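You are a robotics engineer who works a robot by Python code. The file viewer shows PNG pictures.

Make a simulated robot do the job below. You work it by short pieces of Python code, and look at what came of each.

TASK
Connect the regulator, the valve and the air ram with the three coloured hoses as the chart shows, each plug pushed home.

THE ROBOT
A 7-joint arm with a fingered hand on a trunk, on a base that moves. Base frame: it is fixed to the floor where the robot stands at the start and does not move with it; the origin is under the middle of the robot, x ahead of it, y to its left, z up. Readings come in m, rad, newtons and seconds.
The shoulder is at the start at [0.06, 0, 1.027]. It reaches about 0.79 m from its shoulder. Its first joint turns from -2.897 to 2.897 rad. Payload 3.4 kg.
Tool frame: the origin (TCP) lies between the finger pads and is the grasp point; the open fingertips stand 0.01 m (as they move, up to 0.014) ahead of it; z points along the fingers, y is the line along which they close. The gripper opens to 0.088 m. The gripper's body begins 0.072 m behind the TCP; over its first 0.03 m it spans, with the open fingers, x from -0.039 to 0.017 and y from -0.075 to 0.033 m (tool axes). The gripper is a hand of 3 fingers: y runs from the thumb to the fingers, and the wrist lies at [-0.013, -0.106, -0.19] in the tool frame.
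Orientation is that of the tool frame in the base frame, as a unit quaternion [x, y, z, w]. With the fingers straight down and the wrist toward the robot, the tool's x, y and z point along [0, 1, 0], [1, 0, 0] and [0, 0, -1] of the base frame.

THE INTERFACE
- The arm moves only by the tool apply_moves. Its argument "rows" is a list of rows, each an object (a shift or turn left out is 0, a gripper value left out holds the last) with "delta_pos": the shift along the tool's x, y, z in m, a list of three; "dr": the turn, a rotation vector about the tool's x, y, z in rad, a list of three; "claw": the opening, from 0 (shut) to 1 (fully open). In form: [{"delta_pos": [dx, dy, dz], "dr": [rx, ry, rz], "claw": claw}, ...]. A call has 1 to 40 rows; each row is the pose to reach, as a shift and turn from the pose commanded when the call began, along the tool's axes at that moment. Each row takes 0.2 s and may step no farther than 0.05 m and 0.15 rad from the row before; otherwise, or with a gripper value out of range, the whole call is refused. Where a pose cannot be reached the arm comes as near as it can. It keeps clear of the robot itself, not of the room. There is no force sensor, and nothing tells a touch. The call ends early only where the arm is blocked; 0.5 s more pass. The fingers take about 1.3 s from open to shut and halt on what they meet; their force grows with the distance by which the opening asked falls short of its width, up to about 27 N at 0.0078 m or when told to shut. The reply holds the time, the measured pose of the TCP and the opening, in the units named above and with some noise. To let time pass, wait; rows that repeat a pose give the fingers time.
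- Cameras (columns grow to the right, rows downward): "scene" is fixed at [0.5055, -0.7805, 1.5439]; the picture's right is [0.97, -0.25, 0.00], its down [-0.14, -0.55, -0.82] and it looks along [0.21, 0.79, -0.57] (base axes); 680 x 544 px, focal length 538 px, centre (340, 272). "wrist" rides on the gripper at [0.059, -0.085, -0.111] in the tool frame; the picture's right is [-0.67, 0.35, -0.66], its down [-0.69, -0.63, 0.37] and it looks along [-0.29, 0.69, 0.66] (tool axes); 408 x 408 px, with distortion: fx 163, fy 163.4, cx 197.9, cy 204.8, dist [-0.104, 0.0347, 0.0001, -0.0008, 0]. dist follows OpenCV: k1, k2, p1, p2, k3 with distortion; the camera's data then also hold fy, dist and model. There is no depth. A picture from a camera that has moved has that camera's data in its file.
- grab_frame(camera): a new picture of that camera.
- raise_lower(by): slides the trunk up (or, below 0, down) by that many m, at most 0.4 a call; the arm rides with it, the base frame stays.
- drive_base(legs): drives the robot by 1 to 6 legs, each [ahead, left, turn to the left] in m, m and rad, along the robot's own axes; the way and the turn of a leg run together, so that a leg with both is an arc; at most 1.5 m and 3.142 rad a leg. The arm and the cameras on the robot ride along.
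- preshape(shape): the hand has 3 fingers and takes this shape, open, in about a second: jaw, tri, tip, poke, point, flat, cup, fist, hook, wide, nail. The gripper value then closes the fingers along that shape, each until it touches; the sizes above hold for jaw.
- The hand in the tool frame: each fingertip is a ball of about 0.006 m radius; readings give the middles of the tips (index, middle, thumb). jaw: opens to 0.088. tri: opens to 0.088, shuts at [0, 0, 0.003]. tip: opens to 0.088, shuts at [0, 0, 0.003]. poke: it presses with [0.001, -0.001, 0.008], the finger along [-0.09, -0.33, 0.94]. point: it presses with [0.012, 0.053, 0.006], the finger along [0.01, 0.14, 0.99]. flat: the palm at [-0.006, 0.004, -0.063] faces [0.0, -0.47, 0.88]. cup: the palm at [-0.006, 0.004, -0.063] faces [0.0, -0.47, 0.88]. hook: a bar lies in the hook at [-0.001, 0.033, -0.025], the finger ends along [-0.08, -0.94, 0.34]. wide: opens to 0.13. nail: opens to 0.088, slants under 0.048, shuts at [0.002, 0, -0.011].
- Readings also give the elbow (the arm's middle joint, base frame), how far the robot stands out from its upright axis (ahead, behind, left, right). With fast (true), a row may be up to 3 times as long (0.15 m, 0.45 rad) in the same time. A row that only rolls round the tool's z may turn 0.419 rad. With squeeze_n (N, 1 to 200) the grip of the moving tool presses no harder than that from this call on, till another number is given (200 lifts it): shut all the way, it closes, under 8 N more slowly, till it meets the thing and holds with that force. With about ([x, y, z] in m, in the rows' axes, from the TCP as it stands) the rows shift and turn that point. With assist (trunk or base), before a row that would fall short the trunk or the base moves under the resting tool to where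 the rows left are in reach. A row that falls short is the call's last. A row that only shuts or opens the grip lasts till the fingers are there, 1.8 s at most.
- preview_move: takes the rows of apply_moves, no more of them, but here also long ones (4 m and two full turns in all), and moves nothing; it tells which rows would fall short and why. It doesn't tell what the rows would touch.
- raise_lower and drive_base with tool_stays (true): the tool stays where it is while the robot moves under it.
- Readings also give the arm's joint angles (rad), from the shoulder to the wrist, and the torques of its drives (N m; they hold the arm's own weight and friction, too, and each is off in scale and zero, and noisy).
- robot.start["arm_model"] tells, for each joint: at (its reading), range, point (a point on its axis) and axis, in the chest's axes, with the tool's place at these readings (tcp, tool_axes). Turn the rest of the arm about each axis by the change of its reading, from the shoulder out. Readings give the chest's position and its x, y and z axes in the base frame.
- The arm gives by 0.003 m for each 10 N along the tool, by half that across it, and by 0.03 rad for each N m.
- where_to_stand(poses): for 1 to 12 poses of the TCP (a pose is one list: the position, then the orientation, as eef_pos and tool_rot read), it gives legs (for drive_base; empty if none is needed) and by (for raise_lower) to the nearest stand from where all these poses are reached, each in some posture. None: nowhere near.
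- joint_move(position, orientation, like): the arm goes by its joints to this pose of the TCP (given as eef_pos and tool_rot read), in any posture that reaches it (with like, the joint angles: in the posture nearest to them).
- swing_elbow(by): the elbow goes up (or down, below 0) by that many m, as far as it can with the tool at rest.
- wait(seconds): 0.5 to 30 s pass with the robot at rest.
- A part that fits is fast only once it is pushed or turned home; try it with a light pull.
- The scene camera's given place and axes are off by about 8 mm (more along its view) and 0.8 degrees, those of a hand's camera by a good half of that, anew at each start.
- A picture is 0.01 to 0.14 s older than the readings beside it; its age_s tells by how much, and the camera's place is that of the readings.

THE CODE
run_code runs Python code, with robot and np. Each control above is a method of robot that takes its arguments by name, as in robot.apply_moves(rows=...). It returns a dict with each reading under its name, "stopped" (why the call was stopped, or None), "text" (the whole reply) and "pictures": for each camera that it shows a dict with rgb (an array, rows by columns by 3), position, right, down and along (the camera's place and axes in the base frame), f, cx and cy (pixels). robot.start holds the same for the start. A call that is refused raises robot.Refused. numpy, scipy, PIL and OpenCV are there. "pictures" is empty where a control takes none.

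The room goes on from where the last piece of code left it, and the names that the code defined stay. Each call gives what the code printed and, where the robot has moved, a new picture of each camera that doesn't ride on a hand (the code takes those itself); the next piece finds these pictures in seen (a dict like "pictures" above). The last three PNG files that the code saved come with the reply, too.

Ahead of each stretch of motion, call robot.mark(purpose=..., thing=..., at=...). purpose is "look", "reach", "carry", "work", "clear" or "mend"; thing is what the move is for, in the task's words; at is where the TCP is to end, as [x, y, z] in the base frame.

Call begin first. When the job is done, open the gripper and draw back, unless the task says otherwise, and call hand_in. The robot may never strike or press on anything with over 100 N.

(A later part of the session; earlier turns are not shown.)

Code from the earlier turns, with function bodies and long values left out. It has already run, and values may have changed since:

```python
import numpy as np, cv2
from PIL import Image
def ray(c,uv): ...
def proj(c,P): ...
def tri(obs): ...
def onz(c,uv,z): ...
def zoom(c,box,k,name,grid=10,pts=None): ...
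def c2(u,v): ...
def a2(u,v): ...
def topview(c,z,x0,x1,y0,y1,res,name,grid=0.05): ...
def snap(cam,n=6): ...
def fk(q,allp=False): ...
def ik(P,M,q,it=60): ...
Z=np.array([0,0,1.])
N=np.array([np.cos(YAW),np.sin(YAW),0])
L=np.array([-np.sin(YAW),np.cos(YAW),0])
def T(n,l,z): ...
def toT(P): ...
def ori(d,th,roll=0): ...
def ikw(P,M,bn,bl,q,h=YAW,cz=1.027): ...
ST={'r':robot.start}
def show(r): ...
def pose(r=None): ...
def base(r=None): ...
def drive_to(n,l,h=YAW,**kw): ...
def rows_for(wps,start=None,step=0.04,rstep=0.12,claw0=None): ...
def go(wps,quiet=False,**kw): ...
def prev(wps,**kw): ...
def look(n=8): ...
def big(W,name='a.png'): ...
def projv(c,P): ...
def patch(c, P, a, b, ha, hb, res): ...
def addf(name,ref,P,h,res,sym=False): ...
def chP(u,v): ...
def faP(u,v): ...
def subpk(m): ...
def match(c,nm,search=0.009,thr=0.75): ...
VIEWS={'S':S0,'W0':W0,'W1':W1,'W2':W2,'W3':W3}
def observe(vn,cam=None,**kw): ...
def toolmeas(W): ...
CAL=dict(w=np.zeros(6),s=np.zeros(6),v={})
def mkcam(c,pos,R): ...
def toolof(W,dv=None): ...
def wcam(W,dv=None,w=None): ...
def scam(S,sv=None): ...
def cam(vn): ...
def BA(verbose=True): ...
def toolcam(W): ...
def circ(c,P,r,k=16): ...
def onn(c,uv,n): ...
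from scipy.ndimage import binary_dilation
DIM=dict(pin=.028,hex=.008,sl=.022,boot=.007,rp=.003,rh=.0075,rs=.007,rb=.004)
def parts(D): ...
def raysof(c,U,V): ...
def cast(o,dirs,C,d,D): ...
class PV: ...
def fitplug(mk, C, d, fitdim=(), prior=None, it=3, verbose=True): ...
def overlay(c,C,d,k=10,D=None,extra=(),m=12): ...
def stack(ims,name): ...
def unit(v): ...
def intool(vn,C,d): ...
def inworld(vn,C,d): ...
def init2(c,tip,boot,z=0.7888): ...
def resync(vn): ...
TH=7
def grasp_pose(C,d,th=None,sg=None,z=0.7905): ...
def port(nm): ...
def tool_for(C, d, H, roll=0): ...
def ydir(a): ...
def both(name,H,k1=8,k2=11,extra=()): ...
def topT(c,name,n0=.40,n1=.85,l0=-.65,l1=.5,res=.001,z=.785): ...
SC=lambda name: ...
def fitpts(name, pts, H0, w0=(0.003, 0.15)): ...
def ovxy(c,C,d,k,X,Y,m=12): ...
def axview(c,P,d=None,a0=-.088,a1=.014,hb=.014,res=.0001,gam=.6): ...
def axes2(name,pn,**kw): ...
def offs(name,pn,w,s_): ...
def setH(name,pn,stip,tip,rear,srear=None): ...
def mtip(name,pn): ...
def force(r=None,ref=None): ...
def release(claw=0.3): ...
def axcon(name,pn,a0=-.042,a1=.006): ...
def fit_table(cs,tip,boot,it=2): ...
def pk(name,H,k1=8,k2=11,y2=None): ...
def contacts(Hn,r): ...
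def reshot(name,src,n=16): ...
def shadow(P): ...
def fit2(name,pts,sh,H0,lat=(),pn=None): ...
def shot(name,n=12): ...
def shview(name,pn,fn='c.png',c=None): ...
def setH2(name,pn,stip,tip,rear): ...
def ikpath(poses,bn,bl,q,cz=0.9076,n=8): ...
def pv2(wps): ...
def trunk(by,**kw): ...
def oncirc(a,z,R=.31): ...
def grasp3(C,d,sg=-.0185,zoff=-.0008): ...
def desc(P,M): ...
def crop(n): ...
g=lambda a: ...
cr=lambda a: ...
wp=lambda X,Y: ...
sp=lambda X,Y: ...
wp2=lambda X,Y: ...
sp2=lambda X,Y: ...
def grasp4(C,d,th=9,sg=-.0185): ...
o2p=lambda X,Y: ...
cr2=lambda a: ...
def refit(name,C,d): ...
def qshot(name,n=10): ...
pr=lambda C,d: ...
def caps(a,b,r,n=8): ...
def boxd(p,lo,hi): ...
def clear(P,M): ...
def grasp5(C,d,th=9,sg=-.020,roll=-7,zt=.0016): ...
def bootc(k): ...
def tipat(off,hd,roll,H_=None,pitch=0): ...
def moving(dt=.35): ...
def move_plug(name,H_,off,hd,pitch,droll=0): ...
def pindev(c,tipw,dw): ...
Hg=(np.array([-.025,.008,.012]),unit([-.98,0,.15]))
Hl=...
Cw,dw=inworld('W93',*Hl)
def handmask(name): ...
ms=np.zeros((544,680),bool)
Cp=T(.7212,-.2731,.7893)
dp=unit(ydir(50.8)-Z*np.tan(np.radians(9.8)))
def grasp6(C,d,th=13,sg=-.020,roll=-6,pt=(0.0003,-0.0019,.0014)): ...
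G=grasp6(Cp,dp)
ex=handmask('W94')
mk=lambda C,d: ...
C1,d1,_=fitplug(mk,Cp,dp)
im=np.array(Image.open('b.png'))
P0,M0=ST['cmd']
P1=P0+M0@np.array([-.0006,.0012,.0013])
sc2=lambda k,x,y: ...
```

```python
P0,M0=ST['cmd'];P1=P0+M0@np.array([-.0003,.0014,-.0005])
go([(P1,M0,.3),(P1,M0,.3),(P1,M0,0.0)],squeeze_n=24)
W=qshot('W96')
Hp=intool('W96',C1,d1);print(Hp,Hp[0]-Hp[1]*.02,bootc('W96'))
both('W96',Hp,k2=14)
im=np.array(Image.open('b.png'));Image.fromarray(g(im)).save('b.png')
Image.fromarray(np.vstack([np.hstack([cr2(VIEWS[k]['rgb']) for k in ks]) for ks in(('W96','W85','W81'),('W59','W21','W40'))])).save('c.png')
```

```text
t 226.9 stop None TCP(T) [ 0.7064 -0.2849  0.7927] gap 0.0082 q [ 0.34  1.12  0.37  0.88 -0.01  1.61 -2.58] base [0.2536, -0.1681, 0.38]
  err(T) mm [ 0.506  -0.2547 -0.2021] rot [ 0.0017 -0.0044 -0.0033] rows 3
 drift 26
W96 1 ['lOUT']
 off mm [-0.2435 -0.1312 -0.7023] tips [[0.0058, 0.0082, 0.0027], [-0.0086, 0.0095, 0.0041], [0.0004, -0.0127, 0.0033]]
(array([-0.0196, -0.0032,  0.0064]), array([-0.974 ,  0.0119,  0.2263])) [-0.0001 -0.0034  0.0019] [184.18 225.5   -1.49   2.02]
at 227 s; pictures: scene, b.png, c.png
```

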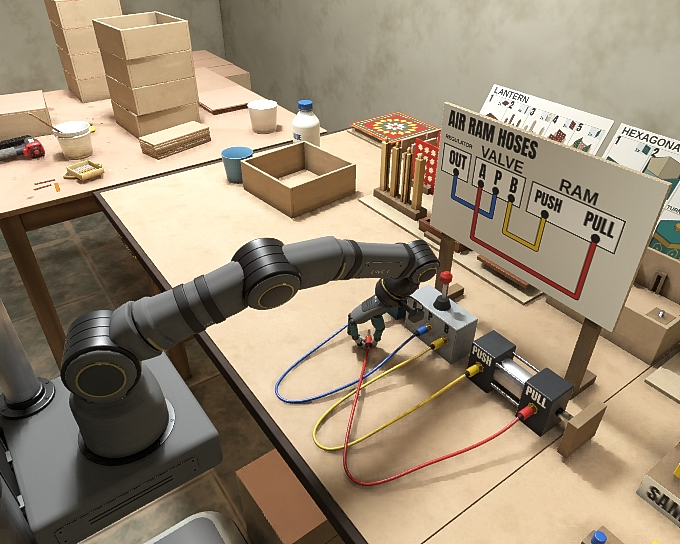

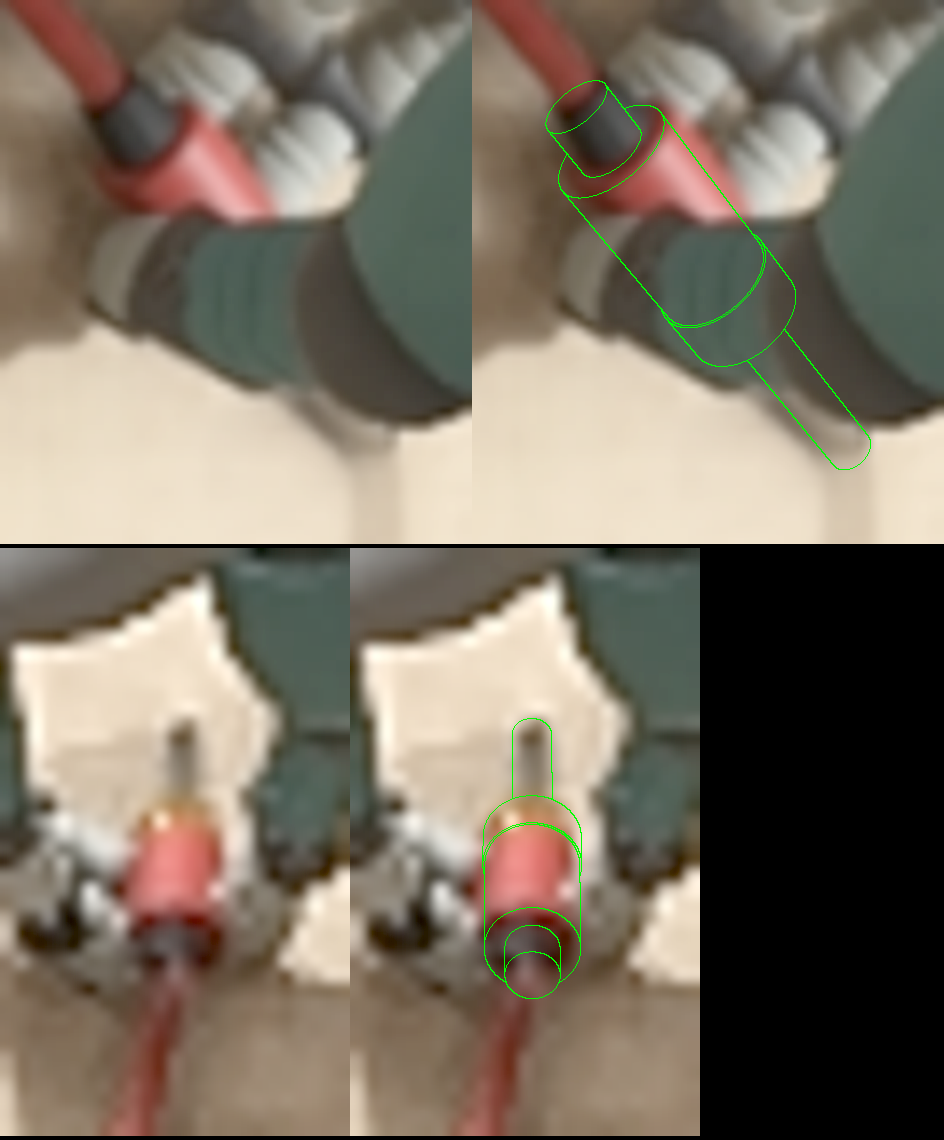

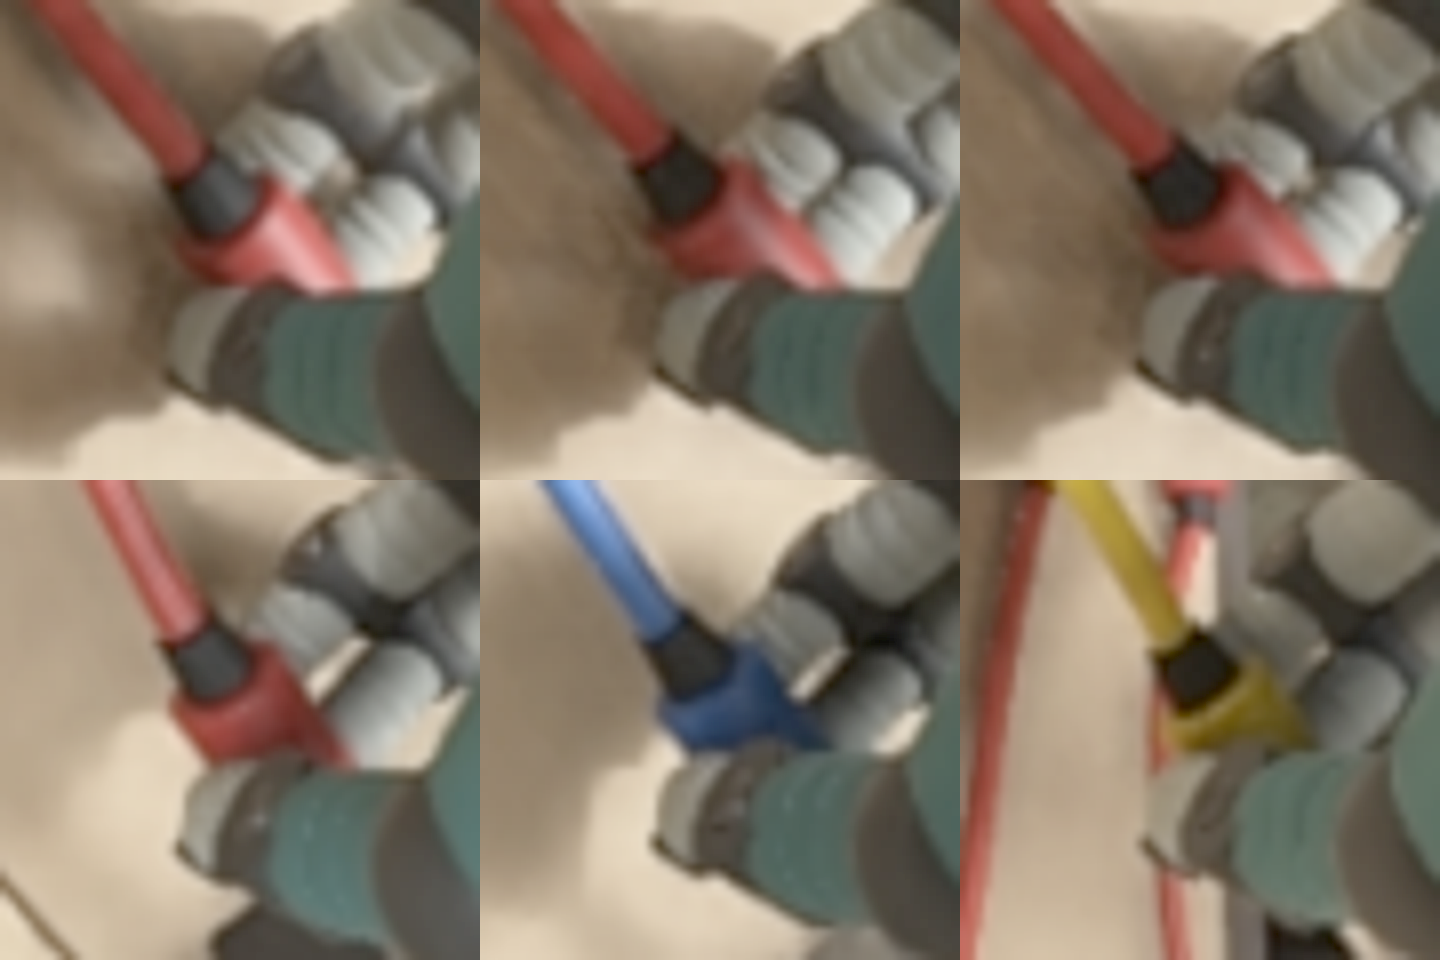

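```python
W=qshot('W97')
fw,fs=pk('W97',Hp,k2=14)
both('W97',Hp,k2=14)
im=np.array(Image.open('b.png'));Image.fromarray(g(im)).save('b.png')
Image.fromarray(np.hstack([cr2(VIEWS[k]['rgb']) for k in ('W97','W96','W85')])).save('c.png')
```

```text
drift 3
W97 1 ['lOUT']
 off mm [-0.2267 -0.1309 -0.6621] tips [[0.0058, 0.0082, 0.0027], [-0.0086, 0.0095, 0.0041], [0.0004, -0.0127, 0.0033]]
at 227 s; pictures: b.png, c.png
```

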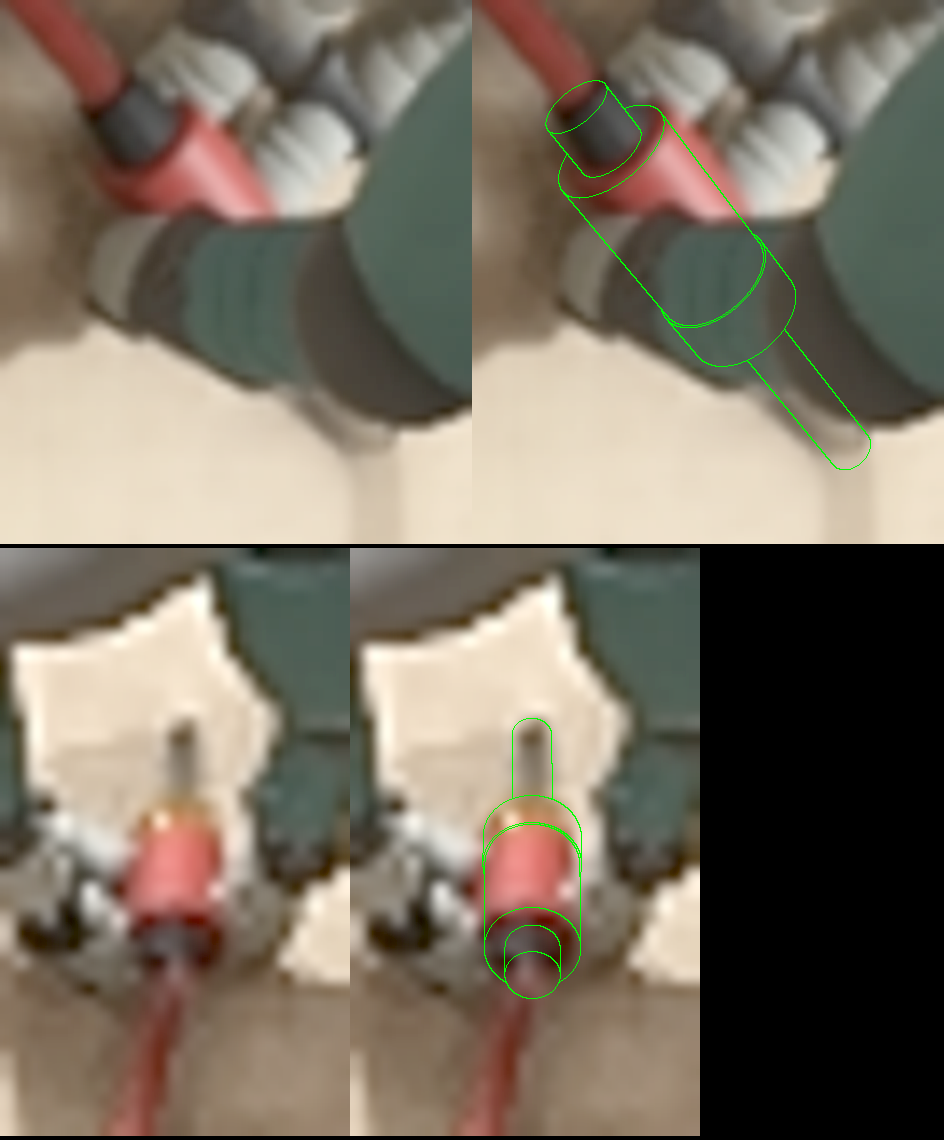

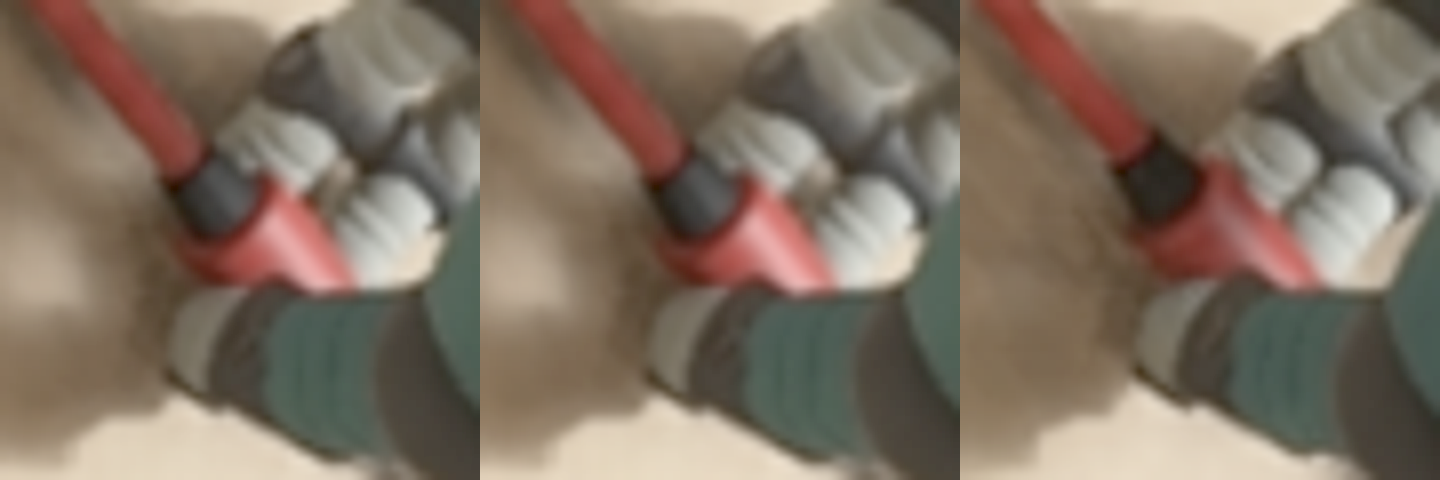

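```python
import inspect
print(TH, list(VIEWS)[-20:])
stack([g(np.array(Image.fromarray(VIEWS[k]['rgb'][170:300,140:270]).resize((650,650),Image.BICUBIC))) for k in ('W85','W97')],'a.png')
```

```text
7 ['W78', 'W79', 'W80', 'W81', 'W82', 'W83', 'W84', 'W85', 'W86', 'W87', 'W88', 'W89', 'W90', 'W91', 'W92', 'W93', 'W94', 'W95', 'W96', 'W97']
at 227 s; pictures: a.png
```

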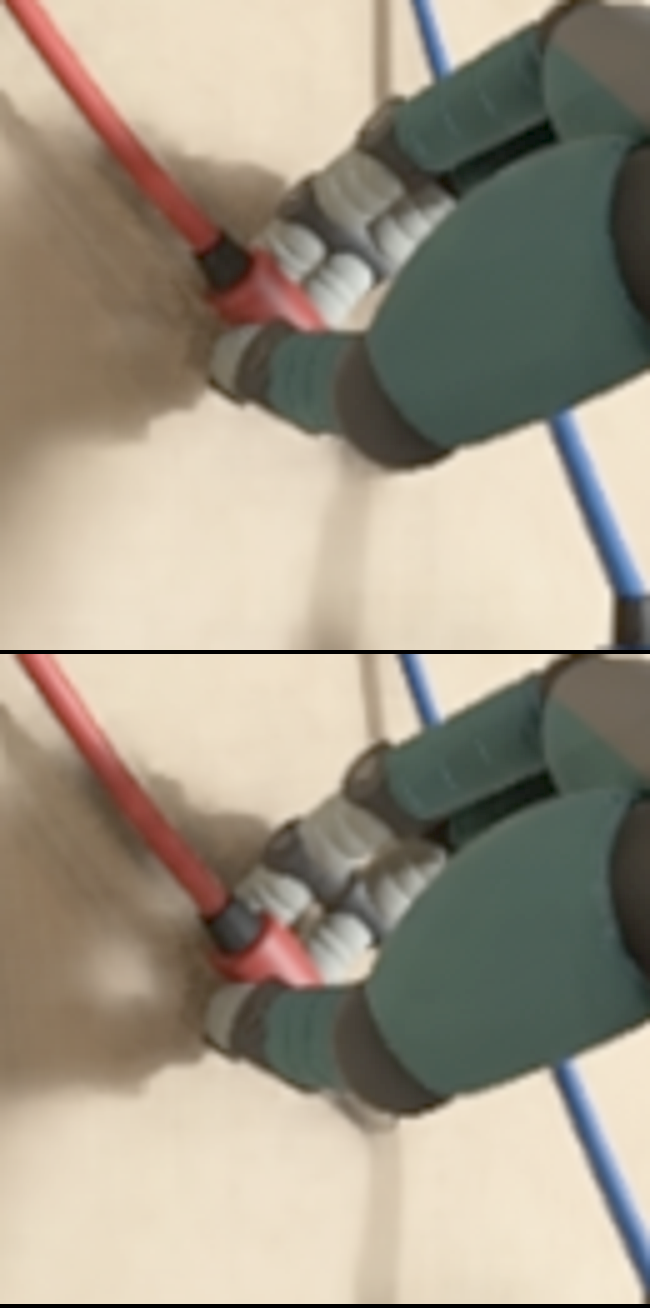

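```python
print(DIM)
S=snap('scene',8)
Image.fromarray(S['rgb']).resize((1360,1088),Image.BICUBIC).save('c.png')
for k in ('W85','W86','W87','W88','W89','W97'):
    print(k,VIEWS[k]['r']['fingertips'],bootc(k),desc(*toolof(VIEWS[k],CAL['v'][k])))
Hp_=(np.array([-0.0200,-0.0024,0.0060]),unit(np.array([-0.972,-0.01,0.235])))
contacts(Hp_,VIEWS['W97']['r'])
H85=(np.array([-0.0186,-0.0018,0.0043]),unit(np.array([-np.cos(np.radians(9)),0,np.sin(np.radians(9))])))
contacts(H85,VIEWS['W85']['r'])
both('W97',Hp_,k2=14)
```

```text
{'pin': 0.029, 'hex': 0.0075, 'sl': 0.0225, 'boot': 0.007, 'rp': 0.003, 'rh': 0.0073, 'rs': 0.007, 'rb': 0.004}
W85 [[0.0051, 0.0086, 0.0027], [-0.0085, 0.0095, 0.0035], [-0.0003, -0.0124, 0.002]] [184.29 222.43   0.59  -0.24] (array([ 0.7206, -0.2765,  0.7947]), 'lean', np.float64(2.9), 'roll', np.float64(-6.7))
W86 [[0.0051, 0.0086, 0.0027], [-0.0085, 0.0095, 0.0035], [-0.0003, -0.0124, 0.002]] [184.07 222.58   0.32  -0.27] (array([ 0.7227, -0.3004,  0.8272]), 'lean', np.float64(17.7), 'roll', np.float64(-12.0))
W87 [[0.0051, 0.0086, 0.0027], [-0.0085, 0.0095, 0.0035], [-0.0003, -0.0124, 0.002]] [183.99 222.58   0.26  -0.33] (array([ 0.7452, -0.3164,  0.8307]), 'lean', np.float64(14.9), 'roll', np.float64(-27.7))
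W88 [[0.0036, 0.0089, 0.003], [-0.0085, 0.0095, 0.0035], [-0.0003, -0.0124, 0.002]] [183.18 222.93  -0.58  -0.59] (array([ 0.751 , -0.3086,  0.8305]), 'lean', np.float64(10.0), 'roll', np.float64(-31.7))
W89 [[0.0036, 0.0089, 0.003], [-0.0085, 0.0095, 0.0035], [-0.0003, -0.0124, 0.002]] [182.08 223.07  -1.51  -1.19] (array([ 0.751 , -0.3086,  0.8305]), 'lean', np.float64(10.0), 'roll', np.float64(-31.7))
W97 [[0.0058, 0.0082, 0.0027], [-0.0086, 0.0095, 0.0041], [0.0004, -0.0127, 0.0033]] [184.43 224.67  -0.76   1.55] (array([ 0.7057, -0.2848,  0.7922]), 'lean', np.float64(6.7), 'roll', np.float64(-1.2))
s -26.0 dist 10.7 angle(+ = tip beyond the axis) 15
s -11.6 dist 11.8 angle(+ = tip beyond the axis) 4
s -20.4 dist 10.7 angle(+ = tip beyond the axis) 11
s -23.7 dist 10.6 angle(+ = tip beyond the axis) 11
s -10.1 dist 11.3 angle(+ = tip beyond the axis) 4
s -18.4 dist 10.6 angle(+ = tip beyond the axis) 3
at 227 s; pictures: c.png, b.png
```

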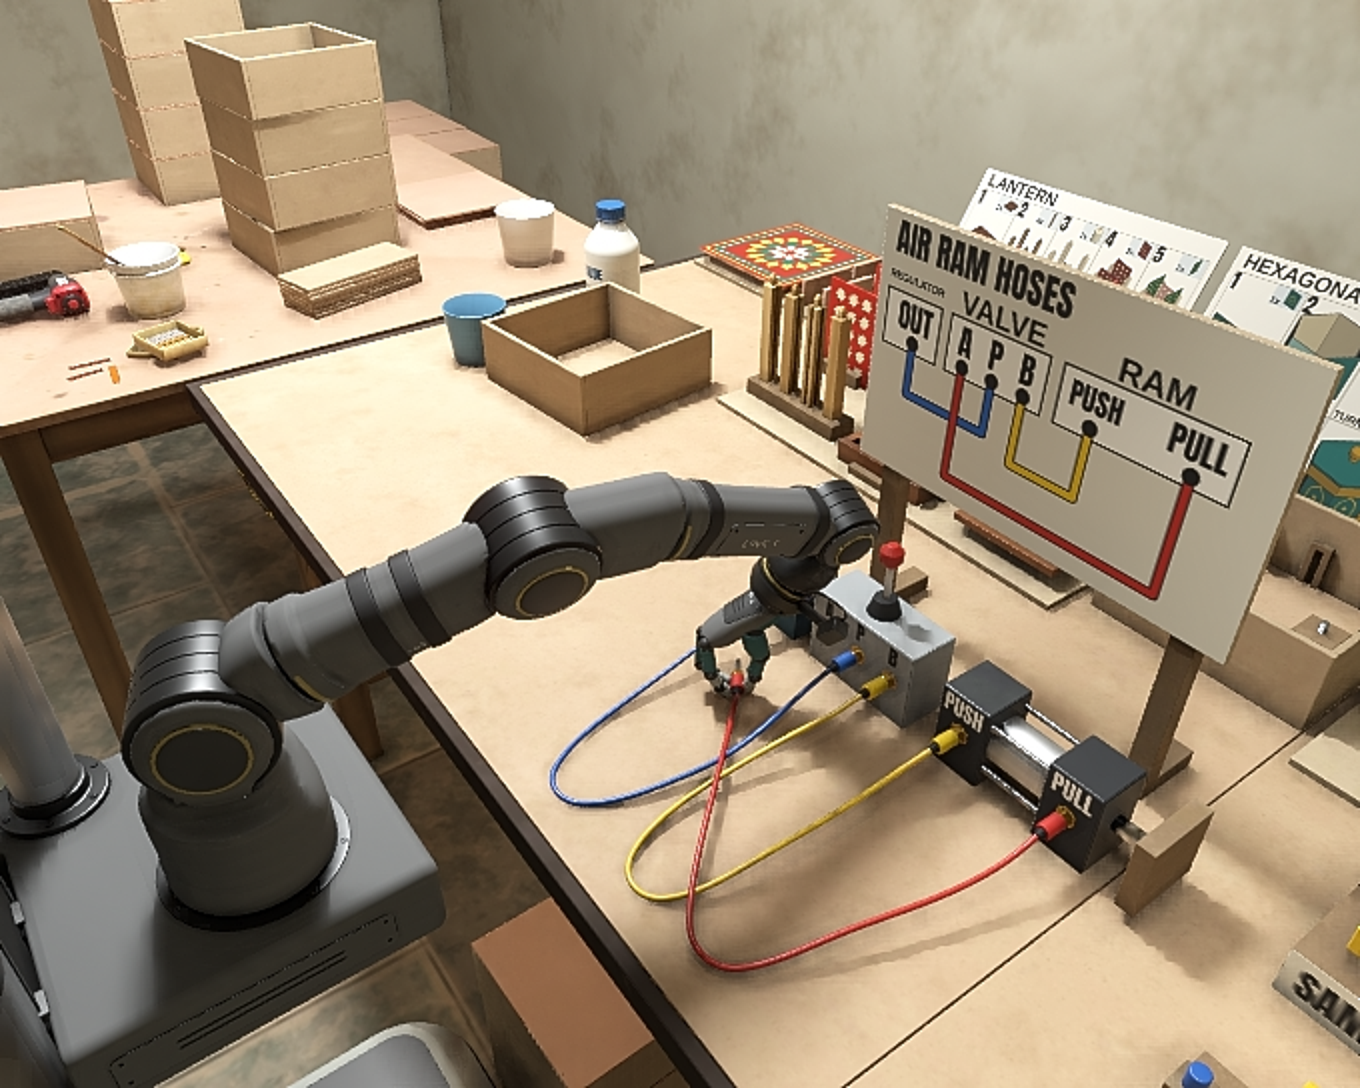

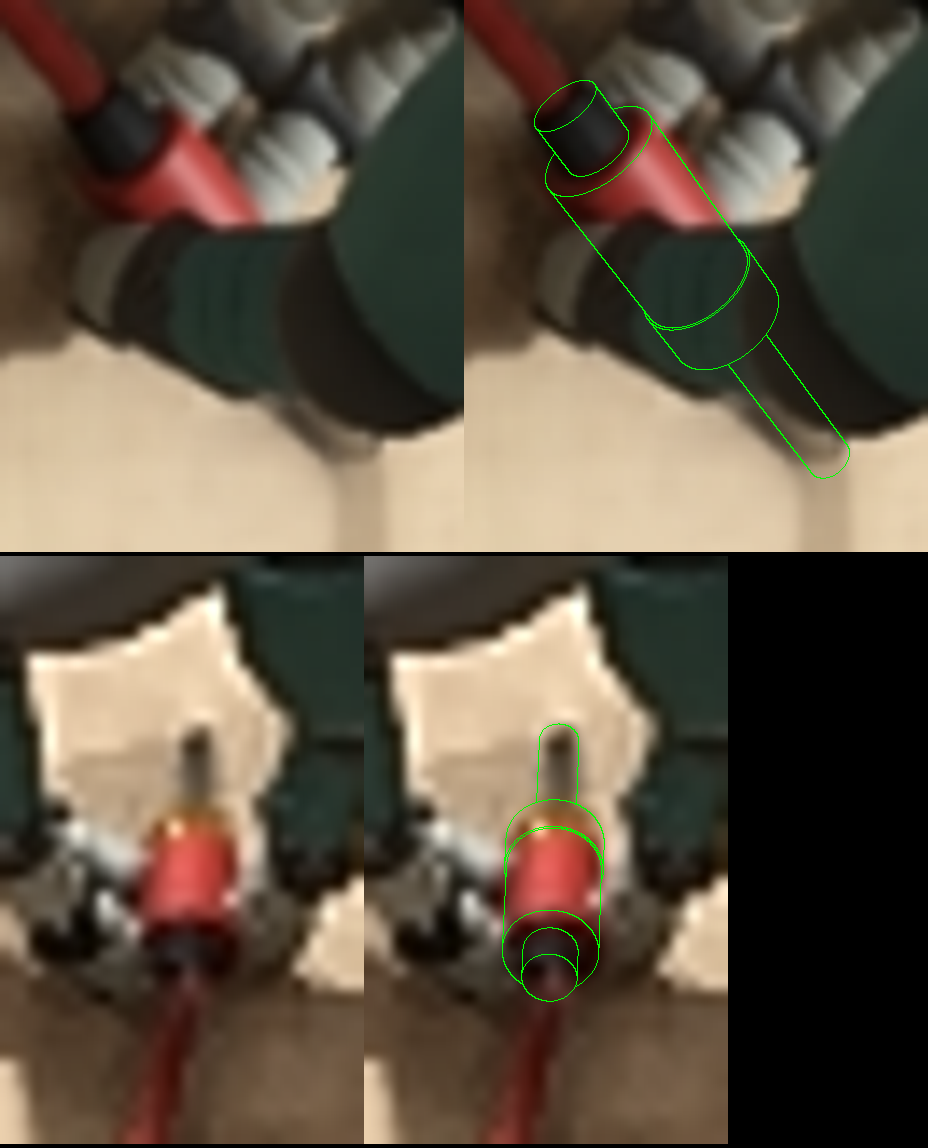

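```python
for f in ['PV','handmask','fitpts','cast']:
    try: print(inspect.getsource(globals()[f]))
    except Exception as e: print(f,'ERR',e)
for k in VIEWS:
    if k[0]=='W' and 'r' in VIEWS[k]:
        ft=np.array(VIEWS[k]['r']['fingertips'])*1000
        if ft[1,1]<12:
            try: b=bootc(k)[2:]
            except Exception: b=None
            print(k,ft.round(1).tolist(),b,round(toT(toolof(VIEWS[k],CAL['v'].get(k))[0])[2],3))
```

```text
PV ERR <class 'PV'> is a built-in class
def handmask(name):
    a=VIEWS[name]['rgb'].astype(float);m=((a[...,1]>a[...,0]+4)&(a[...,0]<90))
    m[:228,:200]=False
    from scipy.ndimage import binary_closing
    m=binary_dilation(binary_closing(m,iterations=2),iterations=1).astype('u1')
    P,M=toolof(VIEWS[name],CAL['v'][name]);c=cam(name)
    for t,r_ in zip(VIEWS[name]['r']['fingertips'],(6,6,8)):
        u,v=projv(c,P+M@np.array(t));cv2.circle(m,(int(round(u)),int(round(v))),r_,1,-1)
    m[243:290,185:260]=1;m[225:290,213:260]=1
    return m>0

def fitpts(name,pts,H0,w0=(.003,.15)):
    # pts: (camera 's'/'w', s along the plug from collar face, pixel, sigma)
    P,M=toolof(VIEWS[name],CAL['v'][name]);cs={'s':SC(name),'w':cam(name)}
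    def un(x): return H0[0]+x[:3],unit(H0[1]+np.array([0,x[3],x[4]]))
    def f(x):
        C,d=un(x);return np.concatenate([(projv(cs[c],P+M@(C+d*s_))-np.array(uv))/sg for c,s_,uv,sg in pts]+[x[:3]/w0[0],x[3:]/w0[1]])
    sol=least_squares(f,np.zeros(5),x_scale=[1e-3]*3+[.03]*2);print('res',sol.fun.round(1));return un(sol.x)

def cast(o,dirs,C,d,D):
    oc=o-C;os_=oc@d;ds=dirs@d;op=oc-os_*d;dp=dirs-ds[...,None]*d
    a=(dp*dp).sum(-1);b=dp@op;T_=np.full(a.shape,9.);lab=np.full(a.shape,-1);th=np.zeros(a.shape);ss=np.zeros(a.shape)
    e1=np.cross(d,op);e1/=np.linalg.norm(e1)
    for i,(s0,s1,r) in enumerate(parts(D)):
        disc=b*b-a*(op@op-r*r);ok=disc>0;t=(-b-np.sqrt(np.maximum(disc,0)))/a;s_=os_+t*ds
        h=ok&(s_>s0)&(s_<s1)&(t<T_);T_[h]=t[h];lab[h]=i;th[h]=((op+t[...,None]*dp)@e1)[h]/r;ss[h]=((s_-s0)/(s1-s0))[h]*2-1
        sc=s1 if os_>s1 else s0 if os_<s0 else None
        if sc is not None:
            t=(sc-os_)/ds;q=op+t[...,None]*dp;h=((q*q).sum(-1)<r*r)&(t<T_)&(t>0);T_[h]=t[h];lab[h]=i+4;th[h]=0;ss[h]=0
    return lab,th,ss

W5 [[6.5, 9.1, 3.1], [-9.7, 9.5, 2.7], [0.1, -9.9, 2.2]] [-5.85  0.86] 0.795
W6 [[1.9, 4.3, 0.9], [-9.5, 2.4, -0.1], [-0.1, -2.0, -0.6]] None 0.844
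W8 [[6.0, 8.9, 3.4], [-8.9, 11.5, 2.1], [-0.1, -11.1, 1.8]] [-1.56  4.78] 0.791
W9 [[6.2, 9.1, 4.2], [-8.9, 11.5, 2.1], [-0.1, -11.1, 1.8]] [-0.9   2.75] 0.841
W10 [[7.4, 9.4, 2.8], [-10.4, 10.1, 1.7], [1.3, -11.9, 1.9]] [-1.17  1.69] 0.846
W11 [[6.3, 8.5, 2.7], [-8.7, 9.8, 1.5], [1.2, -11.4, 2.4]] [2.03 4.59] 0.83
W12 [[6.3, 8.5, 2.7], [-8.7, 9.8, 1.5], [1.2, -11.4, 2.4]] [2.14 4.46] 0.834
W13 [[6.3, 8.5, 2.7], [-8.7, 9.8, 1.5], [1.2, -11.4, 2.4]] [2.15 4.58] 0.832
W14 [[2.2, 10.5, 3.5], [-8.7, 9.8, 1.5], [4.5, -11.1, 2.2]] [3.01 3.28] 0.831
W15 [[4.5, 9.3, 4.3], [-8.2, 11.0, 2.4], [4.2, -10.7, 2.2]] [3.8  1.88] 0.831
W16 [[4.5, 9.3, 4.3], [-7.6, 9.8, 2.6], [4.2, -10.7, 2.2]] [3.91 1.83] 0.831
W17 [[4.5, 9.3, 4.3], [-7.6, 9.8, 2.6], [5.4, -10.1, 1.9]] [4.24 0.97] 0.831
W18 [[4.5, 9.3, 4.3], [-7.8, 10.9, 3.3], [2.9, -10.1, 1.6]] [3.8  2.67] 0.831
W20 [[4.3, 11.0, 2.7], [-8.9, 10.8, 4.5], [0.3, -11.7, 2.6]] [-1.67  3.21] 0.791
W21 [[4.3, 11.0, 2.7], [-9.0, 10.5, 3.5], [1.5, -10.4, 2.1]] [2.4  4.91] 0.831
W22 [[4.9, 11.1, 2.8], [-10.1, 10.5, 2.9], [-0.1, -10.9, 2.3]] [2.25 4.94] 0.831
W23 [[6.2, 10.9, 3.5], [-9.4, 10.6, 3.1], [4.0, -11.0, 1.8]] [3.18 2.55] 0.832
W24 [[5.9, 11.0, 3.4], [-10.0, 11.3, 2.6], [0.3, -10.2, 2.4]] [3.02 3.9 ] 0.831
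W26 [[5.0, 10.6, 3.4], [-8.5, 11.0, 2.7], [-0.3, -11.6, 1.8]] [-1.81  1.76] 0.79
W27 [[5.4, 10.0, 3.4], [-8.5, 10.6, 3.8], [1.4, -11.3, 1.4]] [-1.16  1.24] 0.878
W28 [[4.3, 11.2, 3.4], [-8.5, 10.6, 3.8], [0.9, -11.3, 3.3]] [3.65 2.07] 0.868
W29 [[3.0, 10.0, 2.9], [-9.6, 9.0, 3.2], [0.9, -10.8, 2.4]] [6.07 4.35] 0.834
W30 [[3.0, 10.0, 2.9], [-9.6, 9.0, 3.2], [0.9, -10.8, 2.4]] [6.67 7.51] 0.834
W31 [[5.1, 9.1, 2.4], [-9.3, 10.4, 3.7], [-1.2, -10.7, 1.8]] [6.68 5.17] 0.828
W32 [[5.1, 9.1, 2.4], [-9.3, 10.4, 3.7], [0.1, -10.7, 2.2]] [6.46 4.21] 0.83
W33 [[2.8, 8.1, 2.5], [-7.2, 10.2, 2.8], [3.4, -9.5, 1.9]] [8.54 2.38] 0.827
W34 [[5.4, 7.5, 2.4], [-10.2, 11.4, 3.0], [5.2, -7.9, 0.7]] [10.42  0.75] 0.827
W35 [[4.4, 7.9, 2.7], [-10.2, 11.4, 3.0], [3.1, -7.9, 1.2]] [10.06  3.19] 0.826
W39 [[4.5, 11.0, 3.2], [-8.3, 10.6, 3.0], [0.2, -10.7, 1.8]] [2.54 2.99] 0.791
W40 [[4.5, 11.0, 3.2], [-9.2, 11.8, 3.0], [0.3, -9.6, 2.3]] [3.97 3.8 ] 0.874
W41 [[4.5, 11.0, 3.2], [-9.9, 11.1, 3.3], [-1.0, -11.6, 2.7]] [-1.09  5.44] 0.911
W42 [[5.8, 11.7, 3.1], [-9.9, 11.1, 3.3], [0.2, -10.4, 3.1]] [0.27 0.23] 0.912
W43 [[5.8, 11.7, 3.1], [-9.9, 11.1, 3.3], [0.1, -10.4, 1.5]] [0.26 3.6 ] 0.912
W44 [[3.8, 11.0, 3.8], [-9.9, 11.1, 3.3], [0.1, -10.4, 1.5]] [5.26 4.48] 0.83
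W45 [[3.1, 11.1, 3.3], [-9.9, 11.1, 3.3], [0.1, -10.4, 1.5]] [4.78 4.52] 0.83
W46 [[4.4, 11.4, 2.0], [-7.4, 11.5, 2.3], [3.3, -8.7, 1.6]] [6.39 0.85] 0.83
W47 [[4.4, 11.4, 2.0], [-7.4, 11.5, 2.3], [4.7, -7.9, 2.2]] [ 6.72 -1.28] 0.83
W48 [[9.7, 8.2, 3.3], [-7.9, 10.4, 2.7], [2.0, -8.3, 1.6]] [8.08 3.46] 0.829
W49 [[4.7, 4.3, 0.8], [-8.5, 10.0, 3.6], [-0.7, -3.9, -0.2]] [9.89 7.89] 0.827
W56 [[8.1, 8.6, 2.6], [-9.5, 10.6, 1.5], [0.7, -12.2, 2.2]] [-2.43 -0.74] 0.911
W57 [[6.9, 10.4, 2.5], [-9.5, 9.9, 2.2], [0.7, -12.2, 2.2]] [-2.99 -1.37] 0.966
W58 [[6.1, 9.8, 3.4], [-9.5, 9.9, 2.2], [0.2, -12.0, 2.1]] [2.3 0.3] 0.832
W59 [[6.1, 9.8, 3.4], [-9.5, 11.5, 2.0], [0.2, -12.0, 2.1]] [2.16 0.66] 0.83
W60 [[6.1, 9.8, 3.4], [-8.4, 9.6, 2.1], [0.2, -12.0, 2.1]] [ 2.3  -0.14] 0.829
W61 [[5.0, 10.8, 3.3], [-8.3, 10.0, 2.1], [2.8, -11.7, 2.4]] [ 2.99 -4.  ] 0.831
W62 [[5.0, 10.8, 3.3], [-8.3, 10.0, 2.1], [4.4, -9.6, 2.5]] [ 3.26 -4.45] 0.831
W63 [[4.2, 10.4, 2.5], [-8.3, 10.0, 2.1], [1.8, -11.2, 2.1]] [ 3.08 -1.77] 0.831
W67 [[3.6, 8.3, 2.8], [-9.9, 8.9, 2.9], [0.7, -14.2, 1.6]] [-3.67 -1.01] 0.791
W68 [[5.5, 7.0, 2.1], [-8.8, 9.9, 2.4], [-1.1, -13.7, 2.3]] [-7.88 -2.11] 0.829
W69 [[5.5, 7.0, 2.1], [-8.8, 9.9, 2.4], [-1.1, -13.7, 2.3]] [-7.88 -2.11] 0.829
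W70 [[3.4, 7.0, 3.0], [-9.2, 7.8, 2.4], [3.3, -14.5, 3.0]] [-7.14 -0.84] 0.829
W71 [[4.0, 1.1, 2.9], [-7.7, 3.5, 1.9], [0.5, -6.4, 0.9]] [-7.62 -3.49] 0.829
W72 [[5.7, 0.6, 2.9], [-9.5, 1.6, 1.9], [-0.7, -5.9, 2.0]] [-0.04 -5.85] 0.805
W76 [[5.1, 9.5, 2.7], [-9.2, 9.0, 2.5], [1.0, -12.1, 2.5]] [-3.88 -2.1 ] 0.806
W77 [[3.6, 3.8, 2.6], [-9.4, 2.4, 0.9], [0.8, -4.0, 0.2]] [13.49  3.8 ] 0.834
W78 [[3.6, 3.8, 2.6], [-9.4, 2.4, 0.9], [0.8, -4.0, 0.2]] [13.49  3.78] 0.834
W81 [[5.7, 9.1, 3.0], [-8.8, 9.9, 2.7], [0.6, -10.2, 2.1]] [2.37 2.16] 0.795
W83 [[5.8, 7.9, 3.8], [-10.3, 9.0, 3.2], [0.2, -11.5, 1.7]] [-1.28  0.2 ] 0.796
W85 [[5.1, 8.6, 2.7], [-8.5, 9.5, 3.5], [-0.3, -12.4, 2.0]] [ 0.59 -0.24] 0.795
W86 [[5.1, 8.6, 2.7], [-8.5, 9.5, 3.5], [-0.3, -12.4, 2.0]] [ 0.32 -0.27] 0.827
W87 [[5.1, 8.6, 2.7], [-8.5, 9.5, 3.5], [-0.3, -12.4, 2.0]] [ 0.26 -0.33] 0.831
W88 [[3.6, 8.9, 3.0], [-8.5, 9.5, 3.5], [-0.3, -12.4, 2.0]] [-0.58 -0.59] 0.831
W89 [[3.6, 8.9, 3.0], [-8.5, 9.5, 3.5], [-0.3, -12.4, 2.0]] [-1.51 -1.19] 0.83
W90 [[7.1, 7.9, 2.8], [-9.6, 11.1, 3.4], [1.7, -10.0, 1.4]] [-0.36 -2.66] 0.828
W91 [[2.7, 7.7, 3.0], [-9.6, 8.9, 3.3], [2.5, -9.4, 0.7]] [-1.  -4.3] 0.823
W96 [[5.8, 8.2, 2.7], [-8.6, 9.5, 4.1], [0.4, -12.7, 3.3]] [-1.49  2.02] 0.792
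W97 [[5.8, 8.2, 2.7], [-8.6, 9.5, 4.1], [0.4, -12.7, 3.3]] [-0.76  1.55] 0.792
at 227 s; pictures: none, as the robot has not moved
```

```python
both('W85',H85,k2=14)
import shutil;shutil.copy('b.png','a.png')
stack([np.hstack([cr2(VIEWS[k]['rgb']) for k in ('W85','W96','W97')])],'c.png')
```

```text
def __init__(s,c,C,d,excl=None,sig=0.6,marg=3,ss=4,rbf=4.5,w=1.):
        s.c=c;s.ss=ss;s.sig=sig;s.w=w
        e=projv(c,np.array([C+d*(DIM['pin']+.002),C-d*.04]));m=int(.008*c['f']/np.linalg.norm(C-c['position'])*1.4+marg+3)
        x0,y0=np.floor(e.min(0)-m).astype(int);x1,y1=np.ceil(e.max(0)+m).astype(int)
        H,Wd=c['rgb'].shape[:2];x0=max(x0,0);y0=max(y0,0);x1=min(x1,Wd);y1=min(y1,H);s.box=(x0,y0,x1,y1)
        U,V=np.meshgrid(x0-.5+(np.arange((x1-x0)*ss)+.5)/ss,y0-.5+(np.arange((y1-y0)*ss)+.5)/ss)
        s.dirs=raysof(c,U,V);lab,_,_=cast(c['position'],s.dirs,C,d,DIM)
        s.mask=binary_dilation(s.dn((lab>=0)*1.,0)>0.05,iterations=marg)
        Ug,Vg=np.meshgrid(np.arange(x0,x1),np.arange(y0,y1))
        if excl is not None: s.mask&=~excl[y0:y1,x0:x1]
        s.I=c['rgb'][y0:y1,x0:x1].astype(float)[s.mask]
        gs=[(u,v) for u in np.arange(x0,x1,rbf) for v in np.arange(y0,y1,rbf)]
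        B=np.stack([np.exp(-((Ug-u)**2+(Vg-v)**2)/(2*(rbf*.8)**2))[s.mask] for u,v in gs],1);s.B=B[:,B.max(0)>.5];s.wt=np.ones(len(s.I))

at 227 s; pictures: b.png, a.png, c.png
```

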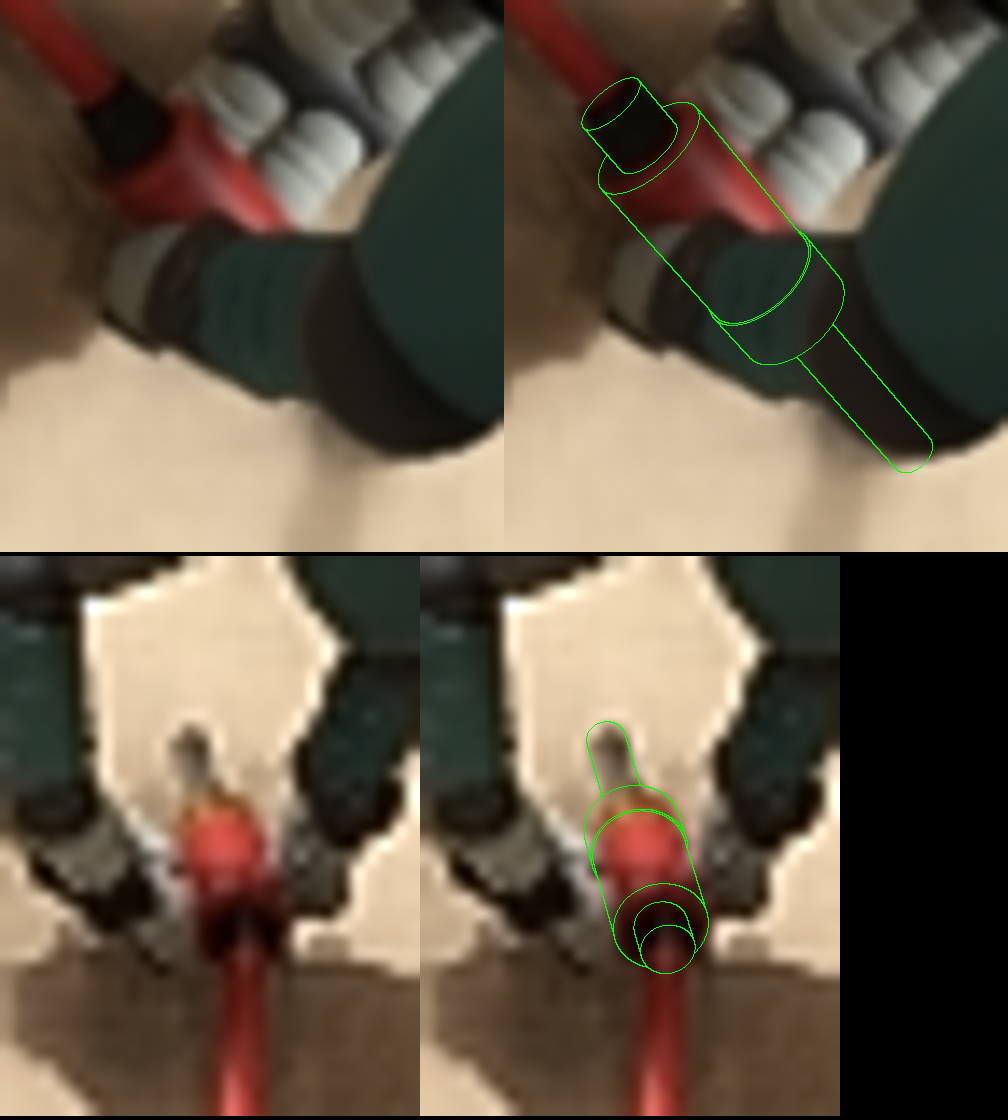

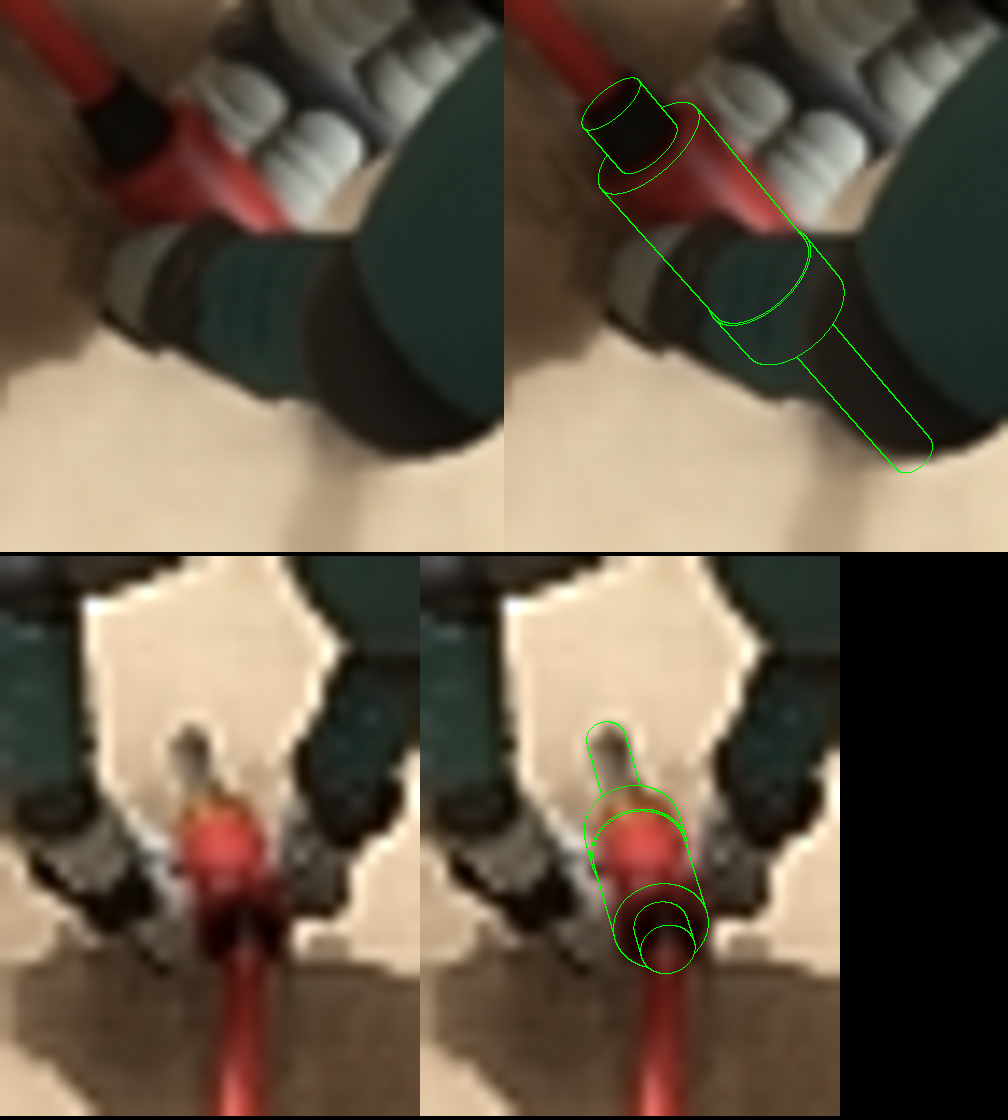

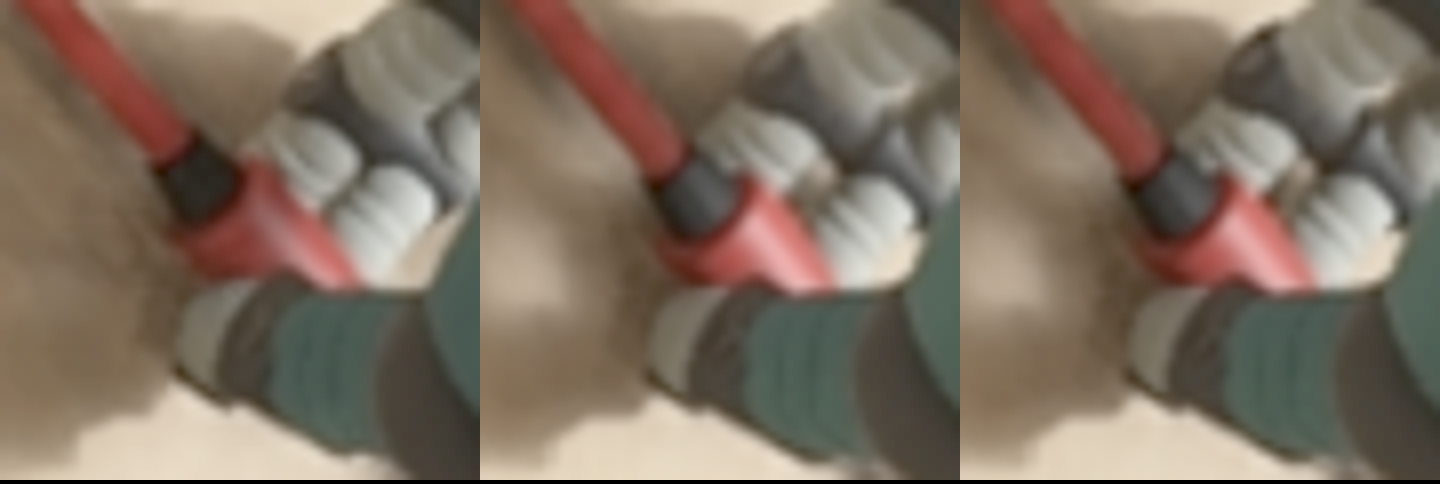

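```python
for k in ('W82','W84','W93','W94','W95','W96','W97'):
    V=VIEWS[k];print(k,np.round(np.array(V['r']['fingertips'])*1000,1).tolist(),desc(*toolof(V,CAL['v'][k])),desc(*V['cmd']),bootc(k))
print(desc(*ST['cmd']),ST['claw'])
stack([np.hstack([cr2(VIEWS[k]['rgb']) for k in ('W84','W85')]),np.hstack([cr2(VIEWS[k]['rgb']) for k in ('W95','W97')])],'c.png')
```

```text
W82 [[5.1, 17.2, 4.1], [-8.6, 15.8, 2.6], [0.4, -16.9, 1.8]] (array([ 0.7206, -0.278 ,  0.7969]), 'lean', np.float64(3.0), 'roll', np.float64(-6.7)) (array([ 0.7208, -0.2777,  0.7965]), 'lean', np.float64(2.9), 'roll', np.float64(-6.7)) [183.83 223.47  -0.43   0.25]
W84 [[4.8, 16.1, 3.3], [-9.0, 15.1, 3.4], [0.1, -16.6, 2.0]] (array([ 0.7206, -0.2766,  0.7949]), 'lean', np.float64(2.9), 'roll', np.float64(-6.7)) (array([ 0.7209, -0.2779,  0.7947]), 'lean', np.float64(2.9), 'roll', np.float64(-6.7)) [183.95 223.15  -0.13   0.08]
W93 [[5.6, 17.9, 2.5], [-9.4, 18.7, 3.3], [-1.1, -19.0, 2.3]] (array([ 0.7085, -0.2952,  0.8019]), 'lean', np.float64(5.9), 'roll', np.float64(-2.2)) (array([ 0.708, -0.295,  0.802]), 'lean', np.float64(5.9), 'roll', np.float64(-2.3)) [185.22 226.75  -1.51   3.64]
W94 [[5.6, 19.1, 2.6], [-9.4, 18.7, 3.3], [0.4, -19.6, 2.2]] (array([ 0.7067, -0.2869,  0.7938]), 'lean', np.float64(6.7), 'roll', np.float64(-1.2)) (array([ 0.7073, -0.2869,  0.7939]), 'lean', np.float64(6.6), 'roll', np.float64(-1.2)) [184.18 225.96  -1.79   2.37]
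W95 [[5.5, 19.0, 2.1], [-9.4, 18.7, 3.3], [0.4, -19.6, 2.2]] (array([ 0.7067, -0.2866,  0.7922]), 'lean', np.float64(6.7), 'roll', np.float64(-1.2)) (array([ 0.7069, -0.2858,  0.7925]), 'lean', np.float64(6.6), 'roll', np.float64(-1.2)) [185.   225.64  -0.96   2.66]
W96 [[5.8, 8.2, 2.7], [-8.6, 9.5, 4.1], [0.4, -12.7, 3.3]] (array([ 0.7057, -0.2848,  0.7922]), 'lean', np.float64(6.7), 'roll', np.float64(-1.2)) (array([ 0.7059, -0.2846,  0.7929]), 'lean', np.float64(6.6), 'roll', np.float64(-1.2)) [184.18 225.5   -1.49   2.02]
W97 [[5.8, 8.2, 2.7], [-8.6, 9.5, 4.1], [0.4, -12.7, 3.3]] (array([ 0.7057, -0.2848,  0.7922]), 'lean', np.float64(6.7), 'roll', np.float64(-1.2)) (array([ 0.7059, -0.2846,  0.7929]), 'lean', np.float64(6.6), 'roll', np.float64(-1.2)) [184.43 224.67  -0.76   1.55]
(array([ 0.7059, -0.2846,  0.7929]), 'lean', np.float64(6.6), 'roll', np.float64(-1.2)) 0.0
at 227 s; pictures: c.png
```

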